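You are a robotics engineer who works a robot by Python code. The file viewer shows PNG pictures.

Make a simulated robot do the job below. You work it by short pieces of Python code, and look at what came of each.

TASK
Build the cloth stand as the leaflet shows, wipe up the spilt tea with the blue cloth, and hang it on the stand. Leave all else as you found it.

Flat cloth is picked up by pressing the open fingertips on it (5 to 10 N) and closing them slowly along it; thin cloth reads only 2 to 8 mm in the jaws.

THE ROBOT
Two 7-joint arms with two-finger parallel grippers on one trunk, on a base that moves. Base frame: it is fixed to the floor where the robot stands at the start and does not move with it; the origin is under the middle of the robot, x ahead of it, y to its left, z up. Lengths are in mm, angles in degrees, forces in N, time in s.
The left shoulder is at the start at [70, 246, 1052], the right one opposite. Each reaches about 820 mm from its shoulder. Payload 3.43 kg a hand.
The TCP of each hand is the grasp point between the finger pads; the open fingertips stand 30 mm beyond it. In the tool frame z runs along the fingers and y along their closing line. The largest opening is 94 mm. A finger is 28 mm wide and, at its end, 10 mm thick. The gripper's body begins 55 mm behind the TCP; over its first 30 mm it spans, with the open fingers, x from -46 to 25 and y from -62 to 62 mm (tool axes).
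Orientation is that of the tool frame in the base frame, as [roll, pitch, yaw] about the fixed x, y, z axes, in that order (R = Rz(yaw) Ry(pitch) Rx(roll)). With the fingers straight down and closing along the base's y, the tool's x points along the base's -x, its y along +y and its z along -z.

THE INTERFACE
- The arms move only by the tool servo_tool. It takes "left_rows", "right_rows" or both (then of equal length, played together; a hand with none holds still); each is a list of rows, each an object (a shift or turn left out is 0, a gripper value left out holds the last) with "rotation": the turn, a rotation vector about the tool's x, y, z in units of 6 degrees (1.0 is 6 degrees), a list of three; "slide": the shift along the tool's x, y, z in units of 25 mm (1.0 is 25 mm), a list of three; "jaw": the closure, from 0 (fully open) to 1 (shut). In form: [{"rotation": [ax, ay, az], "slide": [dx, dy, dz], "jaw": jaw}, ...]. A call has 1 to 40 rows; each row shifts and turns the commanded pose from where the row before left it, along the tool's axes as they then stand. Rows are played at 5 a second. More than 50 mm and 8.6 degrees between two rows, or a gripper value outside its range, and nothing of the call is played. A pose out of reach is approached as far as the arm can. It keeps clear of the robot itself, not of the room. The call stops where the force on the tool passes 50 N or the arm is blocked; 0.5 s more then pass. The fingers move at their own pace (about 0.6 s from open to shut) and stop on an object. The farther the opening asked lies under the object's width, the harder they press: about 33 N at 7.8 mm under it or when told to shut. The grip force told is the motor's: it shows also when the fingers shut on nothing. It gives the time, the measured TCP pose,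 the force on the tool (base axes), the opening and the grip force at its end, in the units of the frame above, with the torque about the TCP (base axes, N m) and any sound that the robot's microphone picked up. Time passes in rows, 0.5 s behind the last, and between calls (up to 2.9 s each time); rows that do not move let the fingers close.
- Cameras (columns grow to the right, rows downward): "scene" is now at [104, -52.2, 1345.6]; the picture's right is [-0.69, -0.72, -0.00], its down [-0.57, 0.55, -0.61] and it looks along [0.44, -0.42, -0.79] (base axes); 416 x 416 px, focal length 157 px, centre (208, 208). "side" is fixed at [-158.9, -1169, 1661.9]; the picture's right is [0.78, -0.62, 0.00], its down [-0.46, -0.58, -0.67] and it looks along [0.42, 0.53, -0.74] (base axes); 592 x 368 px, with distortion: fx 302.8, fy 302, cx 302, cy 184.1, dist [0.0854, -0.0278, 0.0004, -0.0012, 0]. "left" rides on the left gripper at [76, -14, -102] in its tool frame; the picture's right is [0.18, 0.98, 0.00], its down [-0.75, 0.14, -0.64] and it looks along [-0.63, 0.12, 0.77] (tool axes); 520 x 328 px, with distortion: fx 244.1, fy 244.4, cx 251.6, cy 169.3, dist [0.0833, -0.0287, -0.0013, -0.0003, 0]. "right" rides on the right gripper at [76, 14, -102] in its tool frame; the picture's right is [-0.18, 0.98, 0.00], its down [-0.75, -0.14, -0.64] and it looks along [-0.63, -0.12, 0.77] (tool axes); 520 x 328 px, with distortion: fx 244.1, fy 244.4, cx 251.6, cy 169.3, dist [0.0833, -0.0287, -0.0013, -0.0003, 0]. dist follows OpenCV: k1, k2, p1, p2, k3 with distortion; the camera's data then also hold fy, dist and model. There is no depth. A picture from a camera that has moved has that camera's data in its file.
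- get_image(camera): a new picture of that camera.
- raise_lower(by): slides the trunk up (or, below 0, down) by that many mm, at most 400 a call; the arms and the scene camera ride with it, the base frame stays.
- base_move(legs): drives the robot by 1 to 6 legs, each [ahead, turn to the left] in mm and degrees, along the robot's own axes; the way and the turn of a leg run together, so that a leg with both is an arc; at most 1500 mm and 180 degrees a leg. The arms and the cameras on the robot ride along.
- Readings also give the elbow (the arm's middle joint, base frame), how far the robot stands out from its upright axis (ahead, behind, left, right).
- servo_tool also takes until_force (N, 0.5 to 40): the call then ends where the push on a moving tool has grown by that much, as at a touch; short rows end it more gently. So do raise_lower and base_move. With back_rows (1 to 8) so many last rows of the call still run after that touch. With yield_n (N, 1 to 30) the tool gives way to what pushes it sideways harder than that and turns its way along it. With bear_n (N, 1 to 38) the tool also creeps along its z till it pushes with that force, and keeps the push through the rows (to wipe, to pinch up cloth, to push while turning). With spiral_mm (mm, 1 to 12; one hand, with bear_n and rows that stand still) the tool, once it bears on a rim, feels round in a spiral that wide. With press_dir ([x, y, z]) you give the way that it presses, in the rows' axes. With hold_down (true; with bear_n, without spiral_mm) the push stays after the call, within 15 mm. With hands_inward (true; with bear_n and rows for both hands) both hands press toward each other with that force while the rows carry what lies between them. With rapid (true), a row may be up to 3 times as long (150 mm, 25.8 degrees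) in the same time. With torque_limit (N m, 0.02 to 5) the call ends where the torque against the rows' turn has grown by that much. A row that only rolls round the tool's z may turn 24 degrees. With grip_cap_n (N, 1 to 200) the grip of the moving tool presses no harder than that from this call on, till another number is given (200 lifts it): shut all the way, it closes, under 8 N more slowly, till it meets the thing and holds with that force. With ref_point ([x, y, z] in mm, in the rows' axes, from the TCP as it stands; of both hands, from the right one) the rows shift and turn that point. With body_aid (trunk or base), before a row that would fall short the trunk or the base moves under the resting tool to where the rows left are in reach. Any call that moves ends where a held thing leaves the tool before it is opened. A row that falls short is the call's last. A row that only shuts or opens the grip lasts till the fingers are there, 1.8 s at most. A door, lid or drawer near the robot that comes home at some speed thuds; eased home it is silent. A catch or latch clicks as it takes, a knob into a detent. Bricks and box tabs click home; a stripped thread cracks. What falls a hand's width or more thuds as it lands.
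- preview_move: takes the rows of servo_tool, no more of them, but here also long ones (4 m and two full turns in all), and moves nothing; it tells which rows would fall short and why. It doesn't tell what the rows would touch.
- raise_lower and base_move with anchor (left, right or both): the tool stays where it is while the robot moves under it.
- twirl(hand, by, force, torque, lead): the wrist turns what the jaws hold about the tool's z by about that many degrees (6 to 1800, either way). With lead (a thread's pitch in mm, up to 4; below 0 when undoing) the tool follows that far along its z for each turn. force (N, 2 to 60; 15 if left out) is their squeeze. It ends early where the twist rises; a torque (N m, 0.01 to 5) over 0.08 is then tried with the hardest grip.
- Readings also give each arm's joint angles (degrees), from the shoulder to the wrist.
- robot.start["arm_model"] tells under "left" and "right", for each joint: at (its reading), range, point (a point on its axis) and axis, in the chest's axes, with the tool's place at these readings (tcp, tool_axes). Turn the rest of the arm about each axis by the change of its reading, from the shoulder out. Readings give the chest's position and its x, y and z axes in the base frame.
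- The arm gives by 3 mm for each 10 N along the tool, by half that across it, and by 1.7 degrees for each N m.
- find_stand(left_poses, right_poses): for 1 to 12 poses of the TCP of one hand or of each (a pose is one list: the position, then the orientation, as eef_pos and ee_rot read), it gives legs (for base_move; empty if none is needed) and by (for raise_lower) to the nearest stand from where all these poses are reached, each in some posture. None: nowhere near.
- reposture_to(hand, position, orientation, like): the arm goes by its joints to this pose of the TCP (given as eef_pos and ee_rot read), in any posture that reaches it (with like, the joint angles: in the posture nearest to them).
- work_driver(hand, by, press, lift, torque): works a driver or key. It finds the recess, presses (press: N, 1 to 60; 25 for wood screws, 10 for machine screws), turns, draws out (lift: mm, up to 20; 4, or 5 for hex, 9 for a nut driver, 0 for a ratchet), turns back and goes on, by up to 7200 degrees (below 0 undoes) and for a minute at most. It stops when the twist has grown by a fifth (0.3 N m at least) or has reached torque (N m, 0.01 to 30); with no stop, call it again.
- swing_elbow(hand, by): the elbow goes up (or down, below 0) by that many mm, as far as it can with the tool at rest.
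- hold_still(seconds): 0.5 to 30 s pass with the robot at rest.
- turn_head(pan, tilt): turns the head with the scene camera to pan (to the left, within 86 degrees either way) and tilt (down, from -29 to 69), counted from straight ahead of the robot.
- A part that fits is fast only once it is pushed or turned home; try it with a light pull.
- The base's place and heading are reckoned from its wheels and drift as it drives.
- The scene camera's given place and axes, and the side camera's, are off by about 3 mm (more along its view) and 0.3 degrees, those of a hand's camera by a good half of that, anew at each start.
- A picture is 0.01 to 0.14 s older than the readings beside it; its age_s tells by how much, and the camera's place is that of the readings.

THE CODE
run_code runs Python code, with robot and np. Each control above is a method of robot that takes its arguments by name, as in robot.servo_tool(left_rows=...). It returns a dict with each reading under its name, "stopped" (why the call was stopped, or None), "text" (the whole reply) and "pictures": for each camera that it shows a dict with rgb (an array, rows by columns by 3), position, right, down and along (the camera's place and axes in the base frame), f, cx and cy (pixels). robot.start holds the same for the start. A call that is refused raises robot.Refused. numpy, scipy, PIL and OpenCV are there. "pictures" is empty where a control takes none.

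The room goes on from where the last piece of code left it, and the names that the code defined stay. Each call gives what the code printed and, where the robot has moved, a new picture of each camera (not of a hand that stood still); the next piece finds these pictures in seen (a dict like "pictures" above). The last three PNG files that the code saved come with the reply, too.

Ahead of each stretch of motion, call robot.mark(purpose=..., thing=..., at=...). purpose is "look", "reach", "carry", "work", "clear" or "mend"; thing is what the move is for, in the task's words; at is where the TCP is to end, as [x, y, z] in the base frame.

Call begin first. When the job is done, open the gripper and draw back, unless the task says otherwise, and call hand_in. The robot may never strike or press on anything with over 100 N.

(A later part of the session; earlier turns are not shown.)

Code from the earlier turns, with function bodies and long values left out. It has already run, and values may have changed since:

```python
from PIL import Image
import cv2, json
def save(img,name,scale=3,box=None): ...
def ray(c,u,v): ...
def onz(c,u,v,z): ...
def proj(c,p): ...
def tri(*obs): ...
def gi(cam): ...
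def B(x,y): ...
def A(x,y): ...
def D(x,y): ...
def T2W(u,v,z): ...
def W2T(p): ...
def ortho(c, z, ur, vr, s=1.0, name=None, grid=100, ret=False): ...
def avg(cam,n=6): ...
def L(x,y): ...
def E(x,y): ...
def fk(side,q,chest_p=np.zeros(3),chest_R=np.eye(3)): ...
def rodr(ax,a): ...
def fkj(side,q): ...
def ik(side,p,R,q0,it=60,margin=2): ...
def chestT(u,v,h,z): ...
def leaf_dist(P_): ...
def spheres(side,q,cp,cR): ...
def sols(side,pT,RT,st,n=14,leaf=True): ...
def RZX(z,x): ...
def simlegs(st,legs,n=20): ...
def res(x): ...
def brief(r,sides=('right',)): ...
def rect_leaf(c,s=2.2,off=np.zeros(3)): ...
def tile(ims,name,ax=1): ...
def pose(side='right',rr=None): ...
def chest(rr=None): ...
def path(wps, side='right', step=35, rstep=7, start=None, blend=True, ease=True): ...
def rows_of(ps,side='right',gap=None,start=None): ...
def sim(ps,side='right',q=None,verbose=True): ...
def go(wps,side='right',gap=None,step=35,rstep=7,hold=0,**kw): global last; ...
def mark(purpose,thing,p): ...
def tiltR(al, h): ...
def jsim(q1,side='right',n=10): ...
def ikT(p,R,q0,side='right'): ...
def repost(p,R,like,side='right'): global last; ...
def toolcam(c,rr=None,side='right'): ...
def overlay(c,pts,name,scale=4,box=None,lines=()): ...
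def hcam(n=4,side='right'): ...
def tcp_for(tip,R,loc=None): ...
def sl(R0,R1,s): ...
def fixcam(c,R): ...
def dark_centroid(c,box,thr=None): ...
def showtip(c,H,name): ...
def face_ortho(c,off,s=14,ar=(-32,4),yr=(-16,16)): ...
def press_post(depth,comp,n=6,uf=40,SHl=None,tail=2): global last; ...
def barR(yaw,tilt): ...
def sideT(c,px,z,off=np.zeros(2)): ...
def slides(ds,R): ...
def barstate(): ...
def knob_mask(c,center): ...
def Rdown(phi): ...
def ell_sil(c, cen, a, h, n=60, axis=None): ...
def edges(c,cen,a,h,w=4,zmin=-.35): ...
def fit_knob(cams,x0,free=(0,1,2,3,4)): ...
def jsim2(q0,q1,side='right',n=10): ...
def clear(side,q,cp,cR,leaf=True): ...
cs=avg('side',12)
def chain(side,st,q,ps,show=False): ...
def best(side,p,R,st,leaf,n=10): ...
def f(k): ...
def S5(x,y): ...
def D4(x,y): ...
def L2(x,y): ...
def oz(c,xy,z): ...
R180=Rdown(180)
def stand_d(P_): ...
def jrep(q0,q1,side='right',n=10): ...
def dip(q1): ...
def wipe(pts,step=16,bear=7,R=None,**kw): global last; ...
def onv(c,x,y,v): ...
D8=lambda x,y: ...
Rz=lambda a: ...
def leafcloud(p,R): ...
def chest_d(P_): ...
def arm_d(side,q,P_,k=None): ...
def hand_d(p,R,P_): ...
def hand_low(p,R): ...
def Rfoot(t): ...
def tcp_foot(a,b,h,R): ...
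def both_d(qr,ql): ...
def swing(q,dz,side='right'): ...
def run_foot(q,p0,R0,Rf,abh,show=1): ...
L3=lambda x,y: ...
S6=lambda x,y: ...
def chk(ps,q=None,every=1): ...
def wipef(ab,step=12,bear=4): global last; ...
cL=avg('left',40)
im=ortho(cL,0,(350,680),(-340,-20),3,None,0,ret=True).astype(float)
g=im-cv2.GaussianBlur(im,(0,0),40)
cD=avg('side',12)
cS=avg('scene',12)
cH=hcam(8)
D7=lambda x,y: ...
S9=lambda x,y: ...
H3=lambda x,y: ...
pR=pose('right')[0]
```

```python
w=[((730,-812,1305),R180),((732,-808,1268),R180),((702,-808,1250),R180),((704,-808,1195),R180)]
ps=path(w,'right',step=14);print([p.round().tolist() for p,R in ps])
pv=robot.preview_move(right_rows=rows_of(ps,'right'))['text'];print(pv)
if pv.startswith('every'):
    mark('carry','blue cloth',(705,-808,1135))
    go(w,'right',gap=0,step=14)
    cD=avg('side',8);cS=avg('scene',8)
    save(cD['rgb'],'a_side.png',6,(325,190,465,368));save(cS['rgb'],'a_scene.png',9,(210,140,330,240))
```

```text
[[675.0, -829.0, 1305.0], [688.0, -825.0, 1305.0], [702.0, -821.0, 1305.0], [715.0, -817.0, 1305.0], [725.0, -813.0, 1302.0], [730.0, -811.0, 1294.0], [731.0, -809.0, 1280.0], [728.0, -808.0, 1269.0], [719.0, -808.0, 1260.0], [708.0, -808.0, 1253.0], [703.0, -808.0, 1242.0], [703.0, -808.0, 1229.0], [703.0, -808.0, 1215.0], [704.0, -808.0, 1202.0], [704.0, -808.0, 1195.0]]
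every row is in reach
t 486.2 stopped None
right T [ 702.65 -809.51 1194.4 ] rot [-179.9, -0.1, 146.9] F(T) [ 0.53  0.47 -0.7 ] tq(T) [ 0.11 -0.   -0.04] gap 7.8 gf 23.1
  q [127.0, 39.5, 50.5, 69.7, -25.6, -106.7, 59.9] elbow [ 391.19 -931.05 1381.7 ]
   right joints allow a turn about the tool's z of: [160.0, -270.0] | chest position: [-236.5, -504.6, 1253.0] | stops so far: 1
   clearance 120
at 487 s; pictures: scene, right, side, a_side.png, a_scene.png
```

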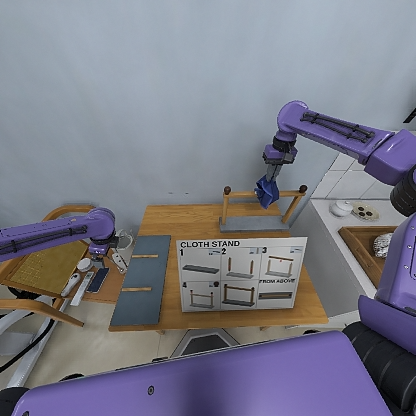

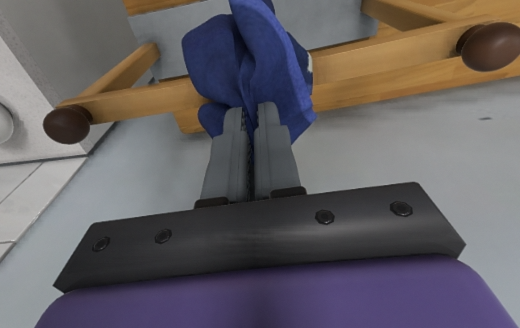

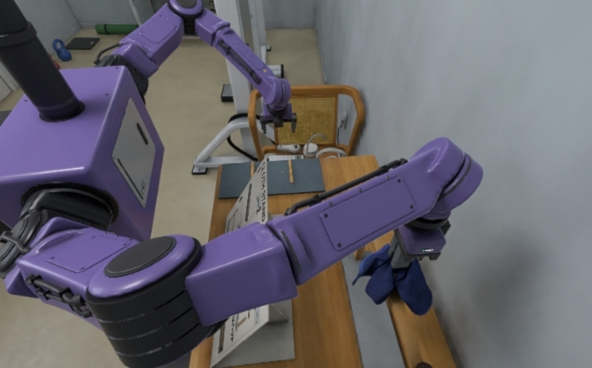

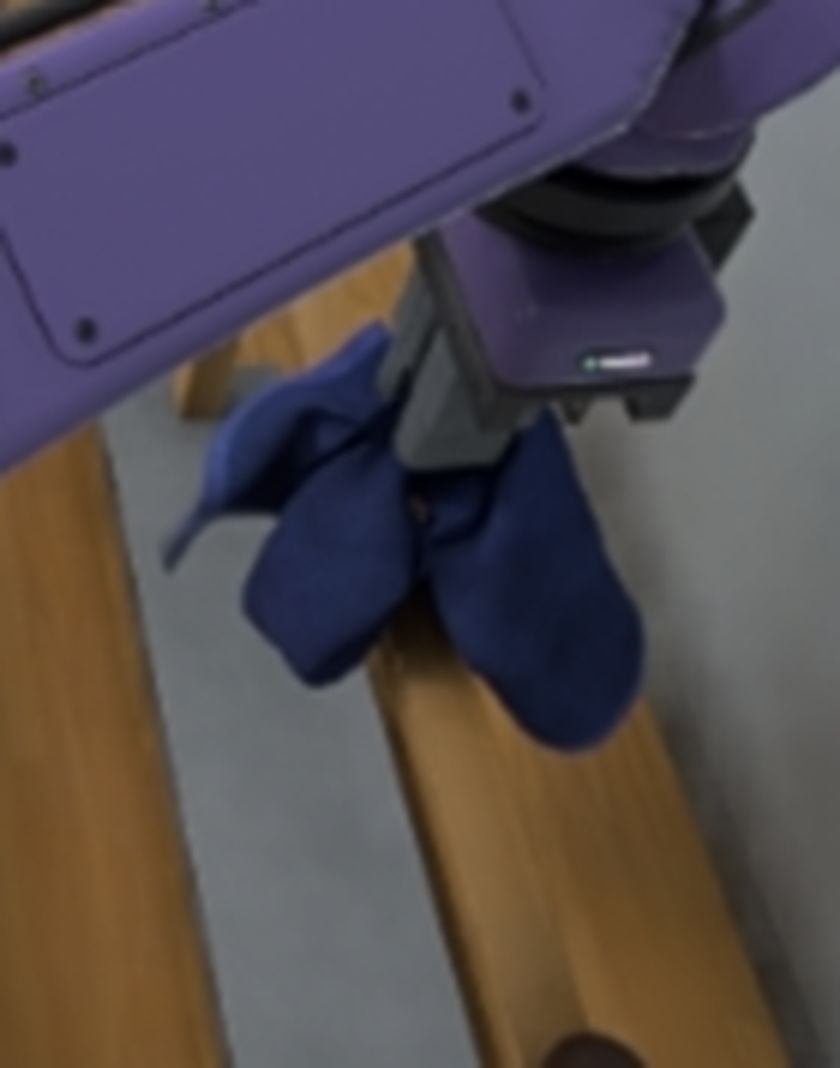

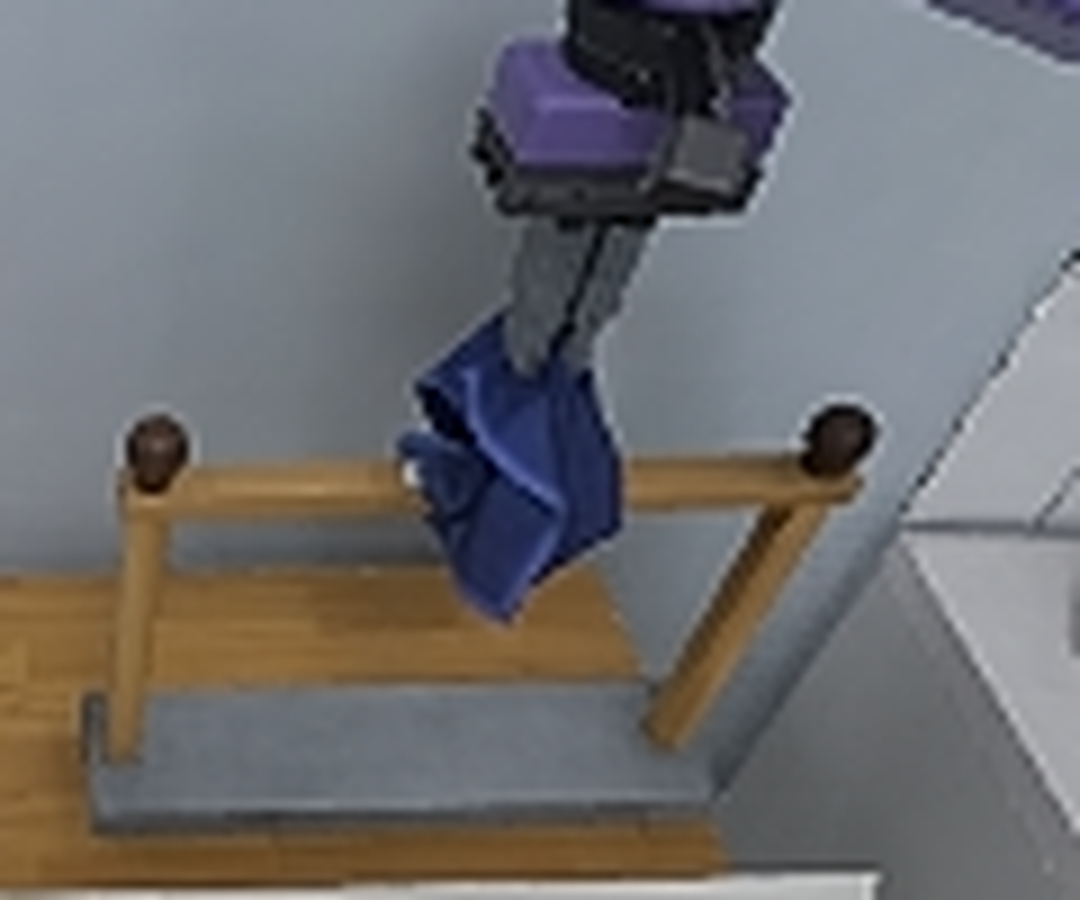

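```python
cH=hcam(8);save(cH['rgb'],'a_right.png',6,(170,0,370,170))
save(avg('scene',24)['rgb'],'a_scene.png',18,(240,165,295,220))
```

```text
at 487 s; pictures: a_right.png, a_scene.png
```

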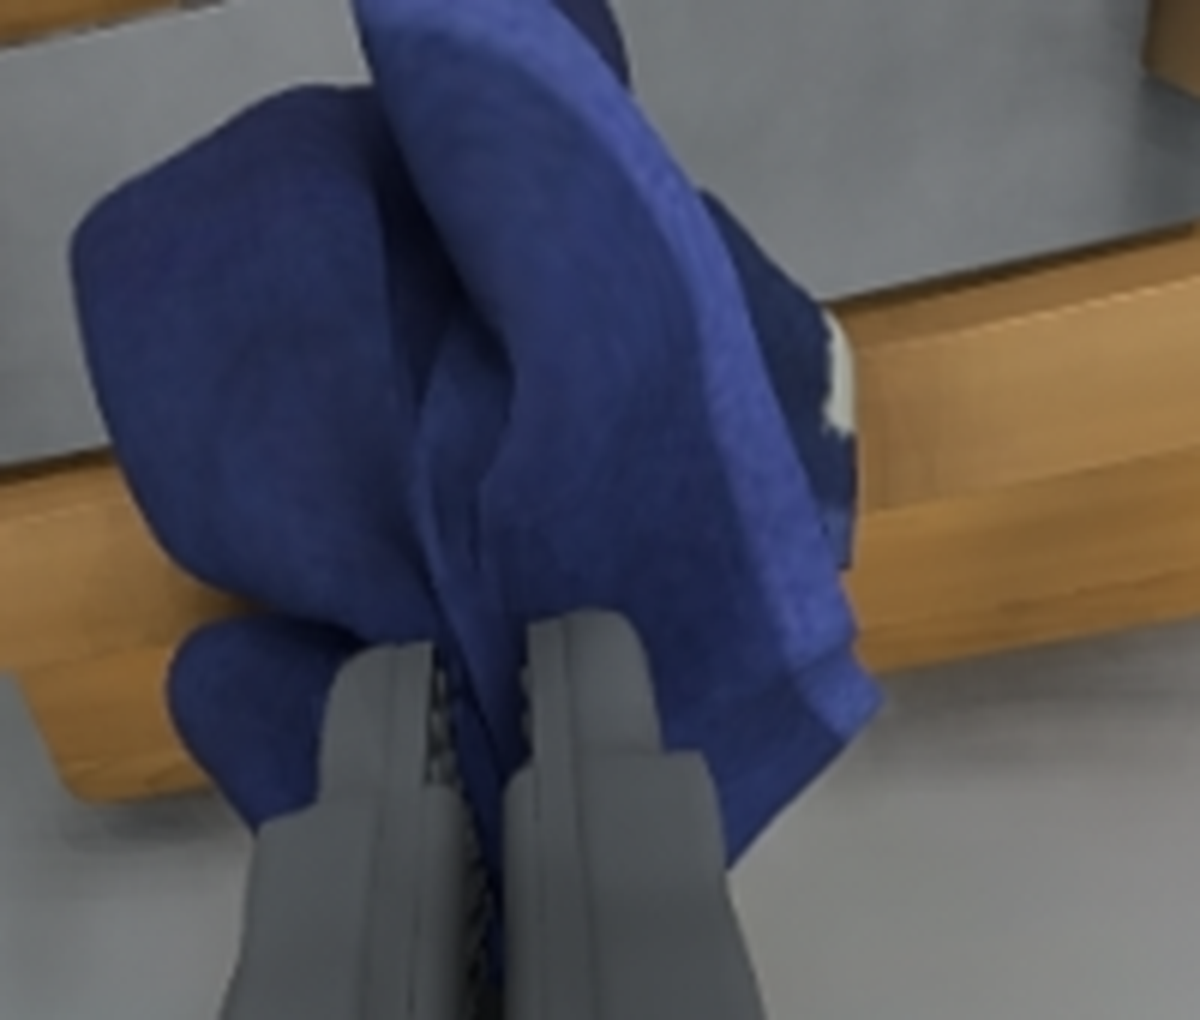

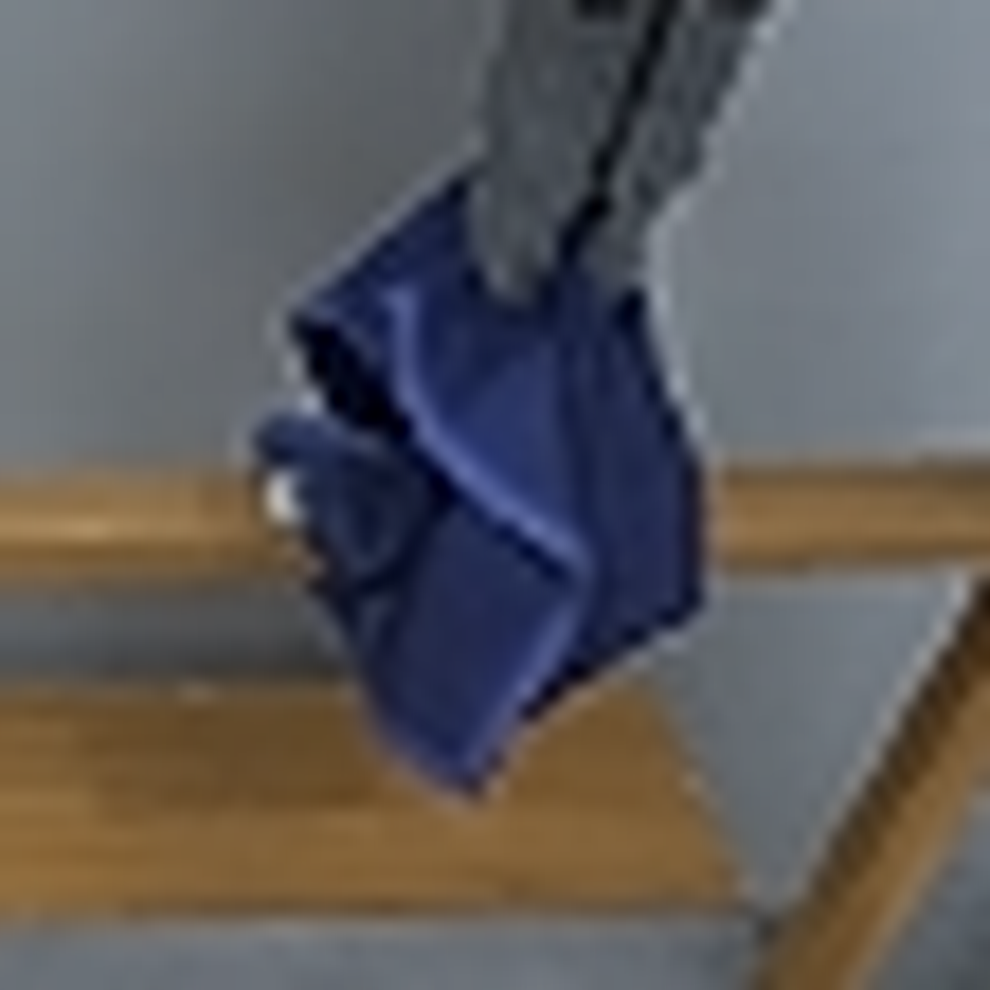

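```python
w=[((655,-808,1180),R180),((660,-808,1150),R180),((703,-808,1146),R180)]
mark('carry','blue cloth',(704,-808,1135))
go(w,'right',gap=0,step=12)
cD=avg('side',8);cS=avg('scene',12);cH=hcam(6)
save(cD['rgb'],'a_side.png',6,(325,190,465,368));save(cS['rgb'],'a_scene.png',9,(210,145,330,245));save(cH['rgb'],'a_right.png',4,(120,0,420,200))
```

```text
t 489.8 stopped None
right T [ 703.   -807.49 1147.6 ] rot [-179.9, -0.2, 146.9] F(T) [-0.34 -0.58 -0.2 ] tq(T) [ 0.08  0.02 -0.02] gap 7.8 gf 23.2
  q [123.7, 41.0, 49.6, 73.2, -30.7, -99.5, 58.1] elbow [ 393.79 -936.87 1366.5 ]
   right joints allow a turn about the tool's z of: [160.0, -250.0] | chest position: [-236.4, -504.3, 1252.6] | stops so far: 1
   clearance 121
at 491 s; pictures: scene, right, side, a_side.png, a_scene.png, a_right.png
```

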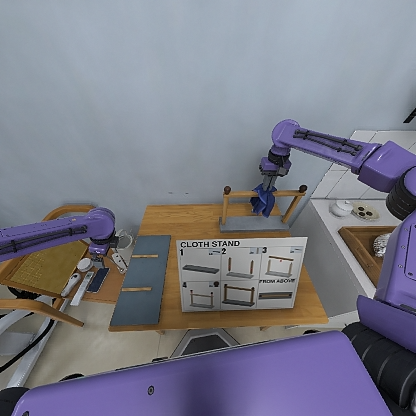

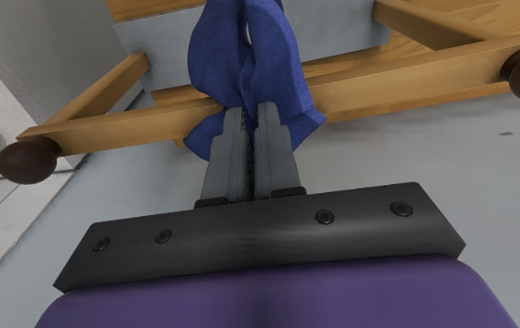

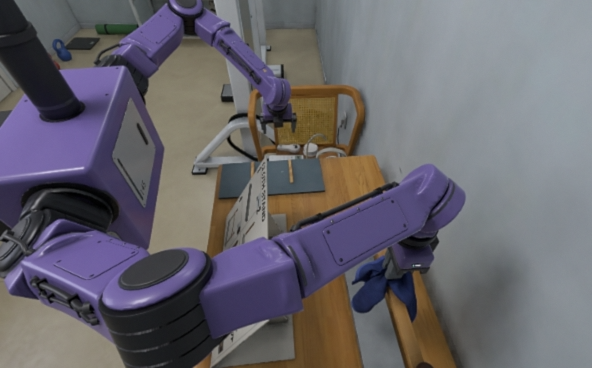

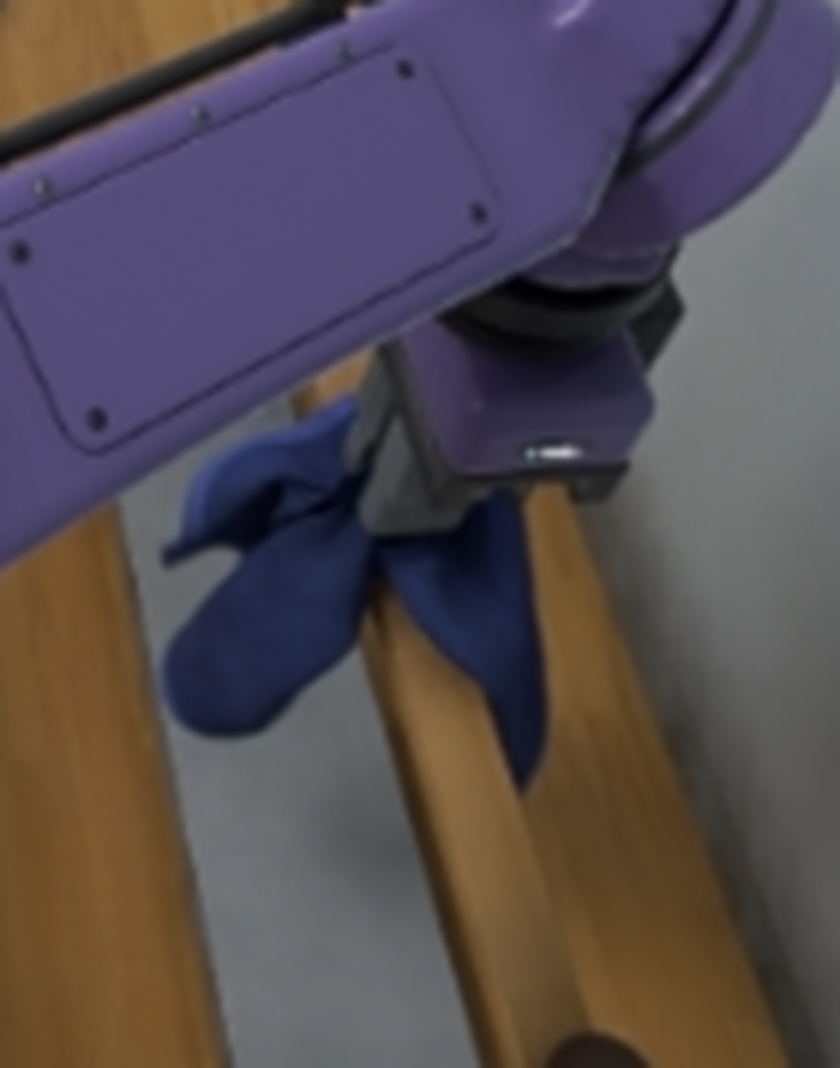

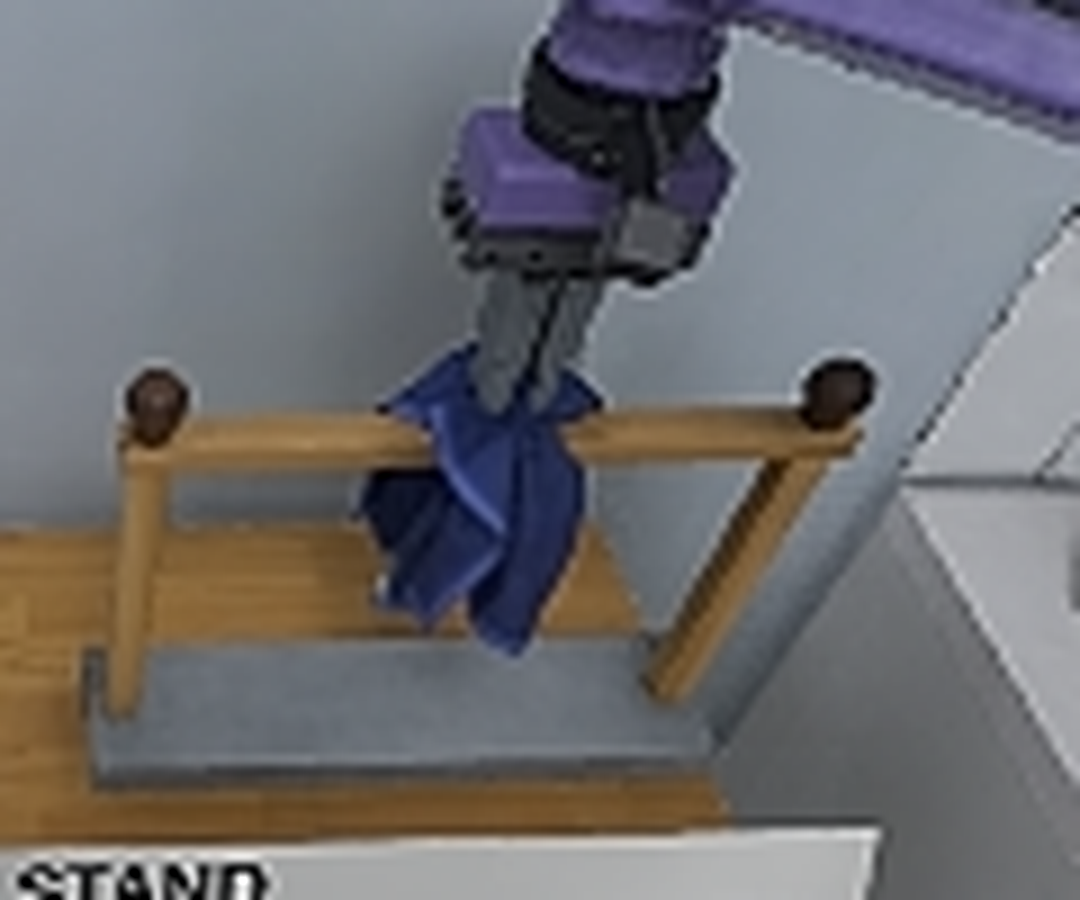

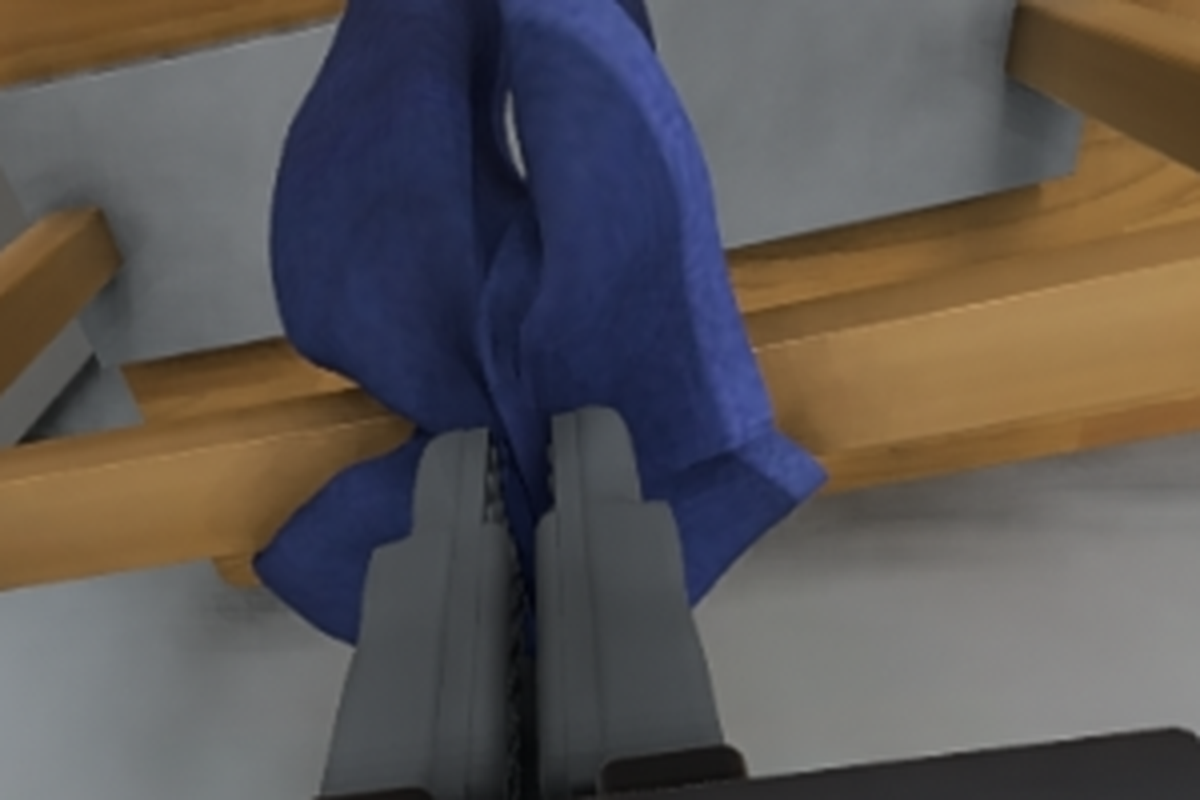

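```python
mark('carry','blue cloth',(704,-808,1132))
last=robot.servo_tool(right_rows=slides([(.3,0,-4)]*4,pose('right')[1]),until_force=2.5);brief(last)
mark('clear','blue cloth',(700,-808,1215))
R=pose('right')[1]
rows=[{'jaw':1-g/94} for g in (14,22,32,44,56,68)]+[{}]+slides([(0,0,8),(0,0,16),(0,0,22),(0,0,22),(0,0,14)],R)
last=robot.servo_tool(right_rows=rows);brief(last)
cD=avg('side',8);cS=avg('scene',12);cH=hcam(6)
save(cD['rgb'],'a_side.png',6,(325,190,465,368));save(cS['rgb'],'a_scene.png',9,(210,145,330,245));save(cH['rgb'],'a_right.png',3,(60,0,480,220))
```

```text
t 492.8 stopped stopped in row 4 (right hand): the force on the tool changed by as much as was asked; the commanded pose now lies on the row's line, as far along as the tool got
right T [ 702.93 -807.18 1136.3 ] rot [-179.8, -0.1, 146.9] F(T) [ 0.47 -0.17  1.  ] tq(T) [ 0.07  0.02 -0.04] gap 7.8 gf 23.0
  q [123.0, 40.8, 48.9, 73.4, -31.6, -97.6, 57.4] elbow [ 396.4  -936.49 1364.4 ]
   right joints allow a turn about the tool's z of: [160.0, -250.0] | chest position: [-236.6, -504.3, 1252.5] | stops so far: 1 | stopped in row 4 (right hand): the force on the tool changed by as much as was asked; the commanded pose now lies on the row's line, as far along as the tool got
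t 496.1 stopped None
right T [ 703.1  -804.33 1219.5 ] rot [-179.9, -0.1, 146.9] F(T) [-0.4  -0.86  0.6 ] tq(T) [ 0.02 -0.05 -0.05] gap 67.9 gf 0.1
  q [128.9, 37.5, 50.0, 67.2, -22.0, -109.9, 60.6] elbow [ 391.25 -923.97 1393.6 ]
   right joints allow a turn about the tool's z of: [150.0, -270.0] | chest position: [-236.4, -504.3, 1253.5] | stops so far: 1
at 496 s; pictures: scene, right, side, a_side.png, a_scene.png, a_right.png
```

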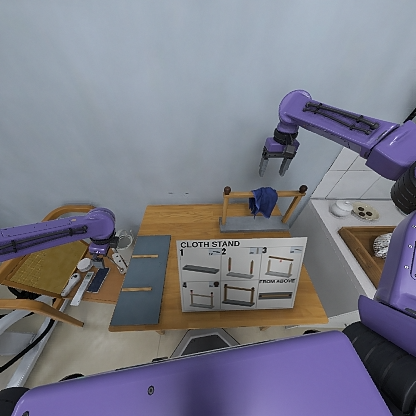

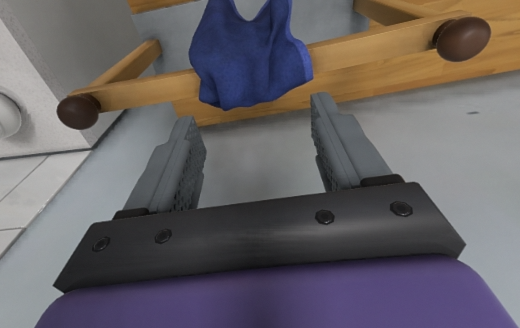

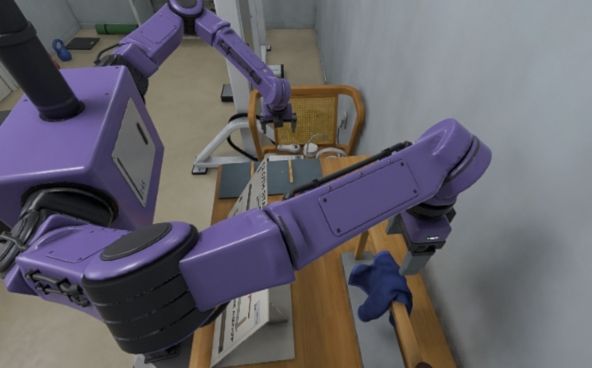

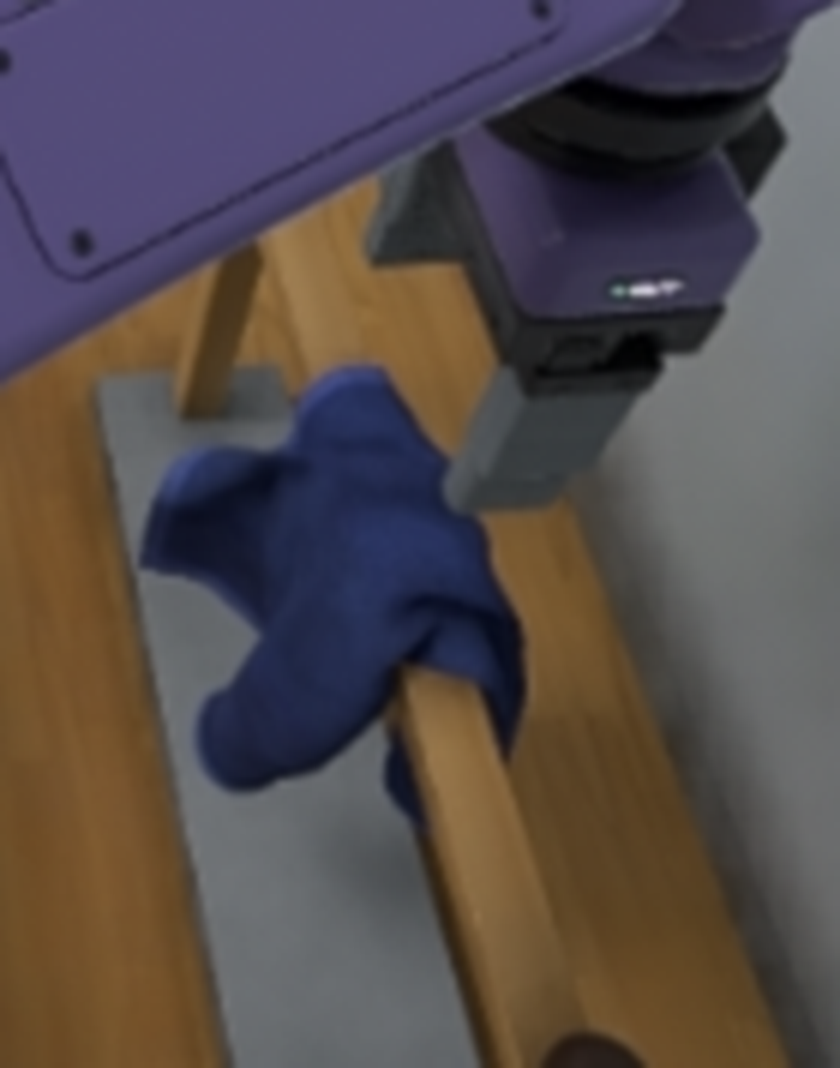

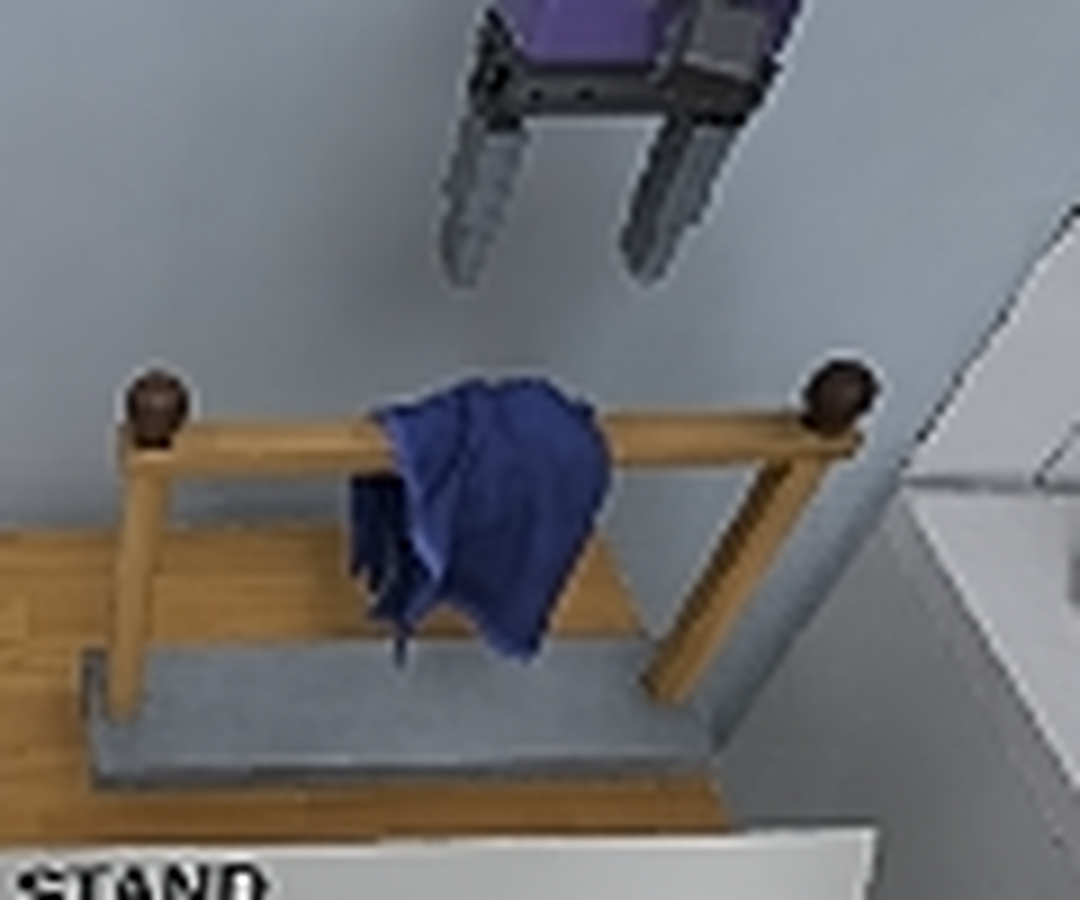

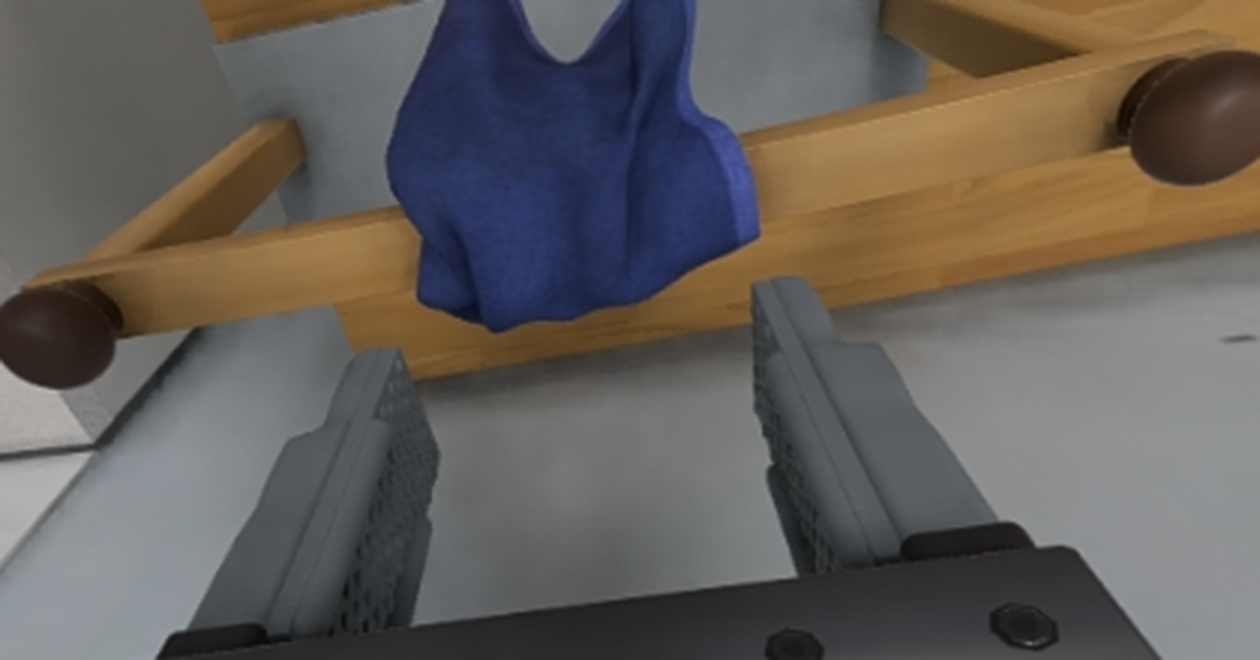

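```python
back=np.array([440,-1030,1270.])
w=[((620,-880,1270),R180),(back,R180)]
ps=path(w,'right',step=40);sim(ps,'right')
pv=robot.preview_move(right_rows=rows_of(ps,'right'))['text'];print(pv)
if pv.startswith('every'):
    mark('clear','blue cloth',back)
    go(w,'right',gap=94,step=40)
    c1=avg('side',8)
    last=robot.hold_still(seconds=6)
    cD=avg('side',24);cS=avg('scene',16)
    tile([Image.fromarray(c['rgb']).crop((325,190,465,368)).resize((560,712),Image.LANCZOS) for c in (c1,cD)],'a_side.png')
    tile([ortho(c,854,(300,760),(-920,-200),1.3,None,100) for c in (cs,cD)],'a_or.png',0)
    save(cS['rgb'],'a_scene.png',5,(100,170,340,345))
```

```text
0 [ 690. -817. 1228.] [ 132.   40.   49.   71.  -22. -111.   62.] elb [ 378. -938. 1396.] clr 133 dq 4
3 [ 607. -890. 1268.] [ 150.   58.   43.   88.  -20. -123.   69.] elb [  301. -1010.  1392.] clr 216 dq 6
6 [ 516. -966. 1270.] [ 167.   83.   42.  102.   -6. -158.   94.] elb [  237. -1068.  1304.] clr 206 dq 21
row 7 no ik
every row is in reach
t 500.6 stopped None
right T [  441.53 -1032.97  1267.9 ] rot [179.9, 0.5, 147.0] F(T) [-0.14  0.03 -0.1 ] tq(T) [ 0.01 -0.01  0.01] gap 94.0 gf 0.0
  q [161.6, -10.6, -63.0, 108.0, 48.2, -87.9, -36.1] elbow [ 273.63 -750.2  1526.3 ]
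   right joints allow a turn about the tool's z of: [220.0, -140.0] | chest position: [-235.3, -503.0, 1251.8] | stops so far: 1
   clearance 103
at 507 s; pictures: scene, right, side, a_side.png, a_or.png, a_scene.png
```

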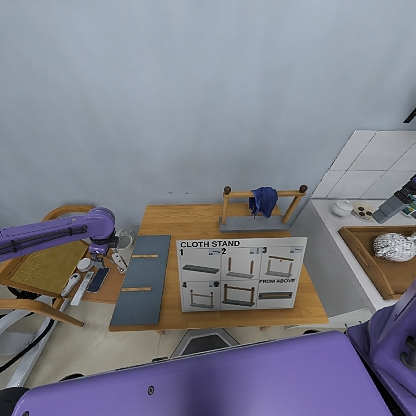

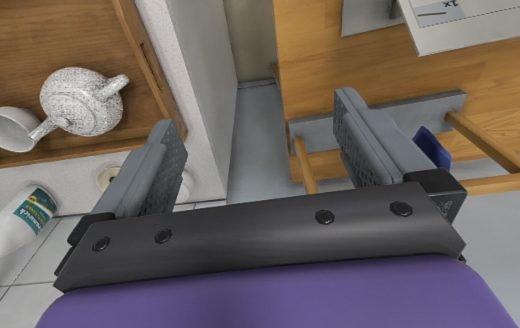

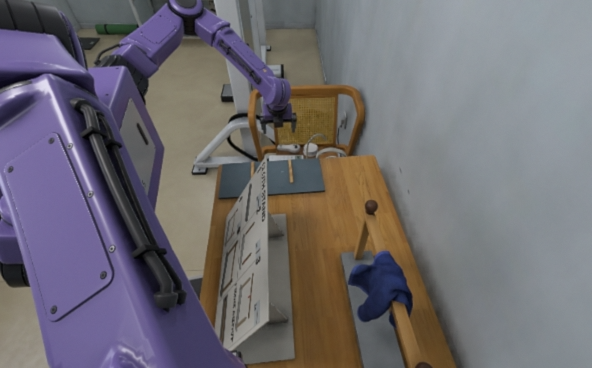

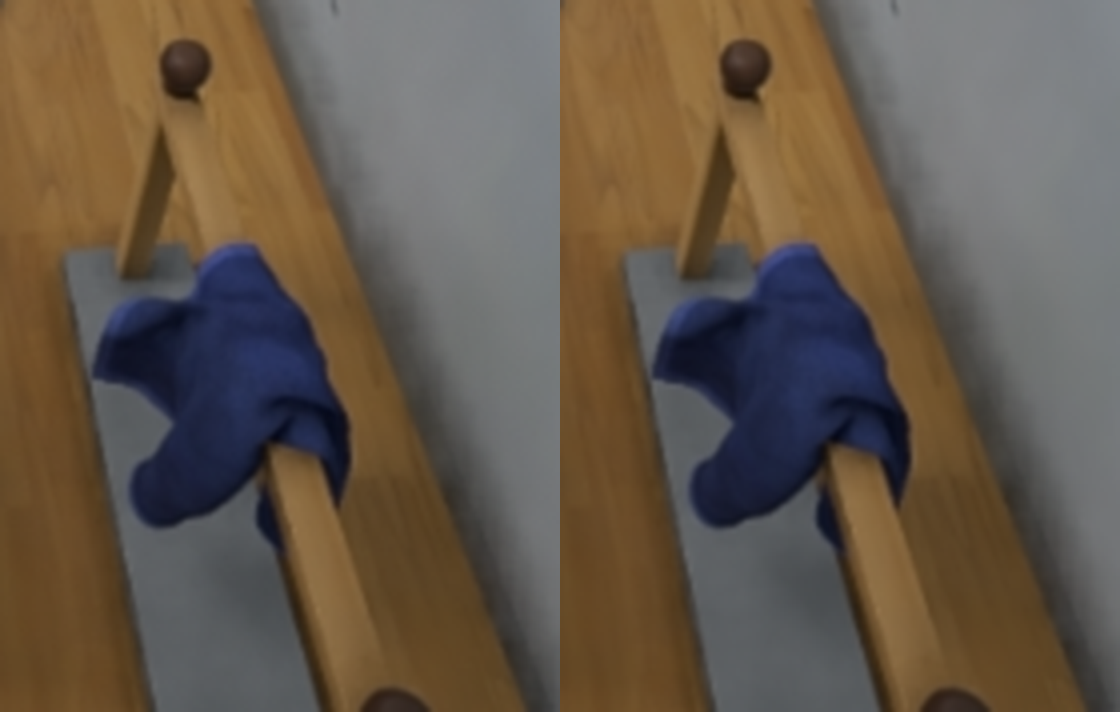

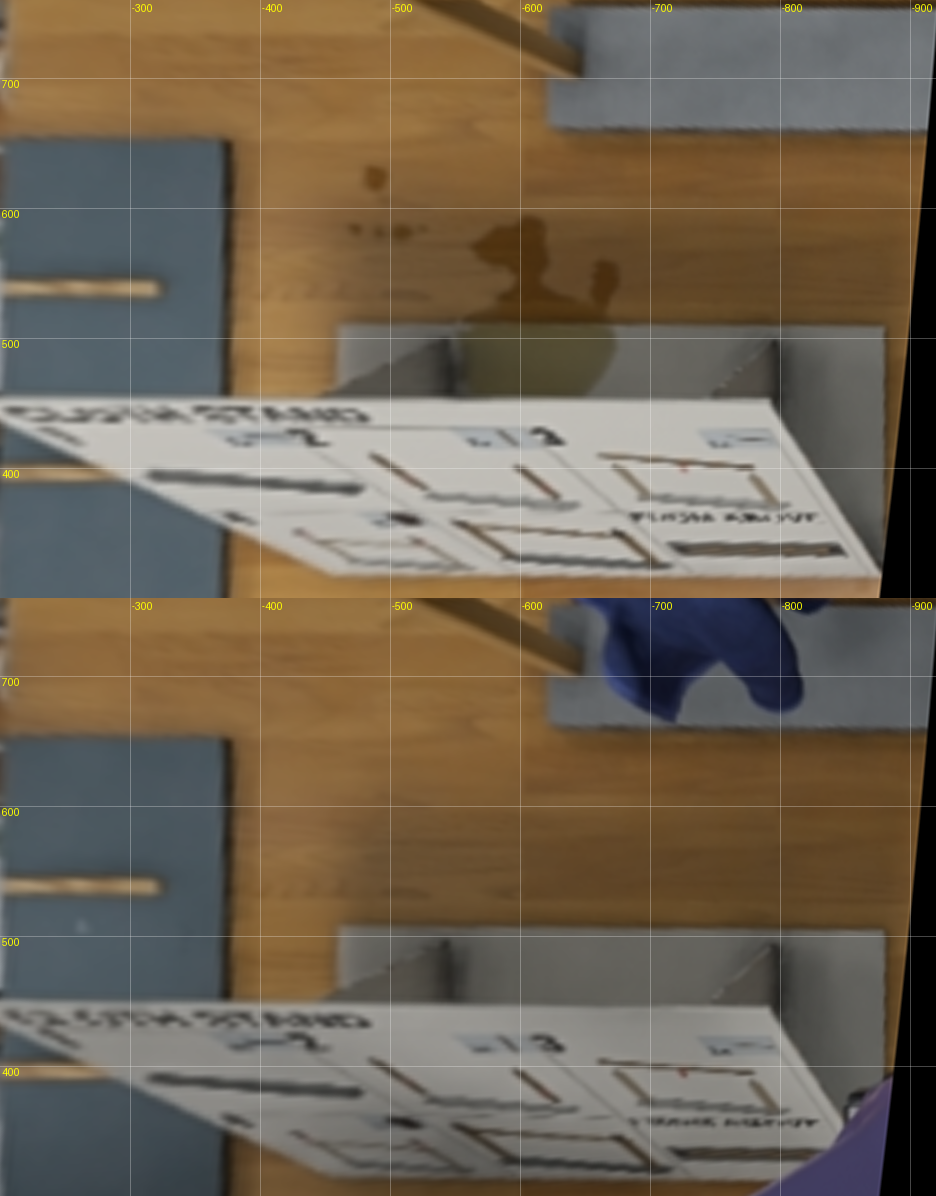

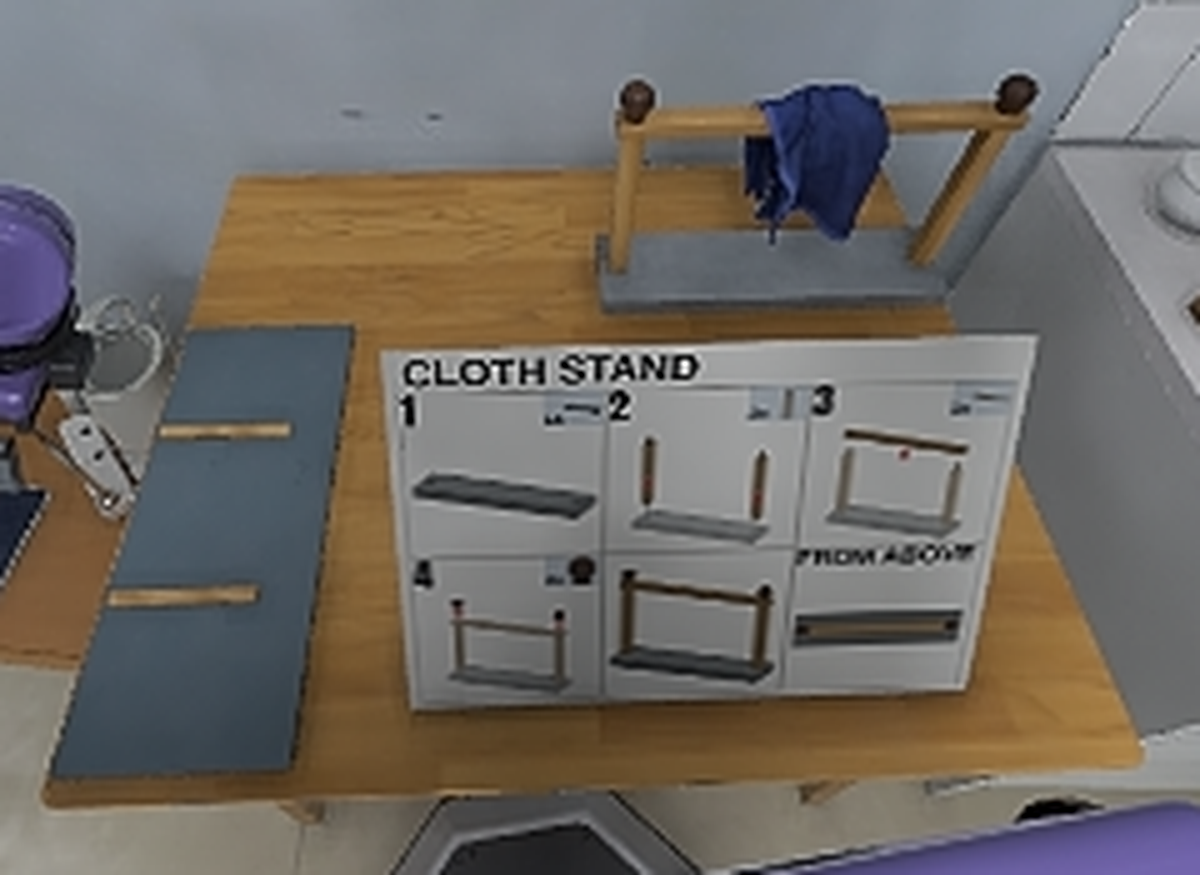

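Request:
hand_in()

```text
Handed in.
```

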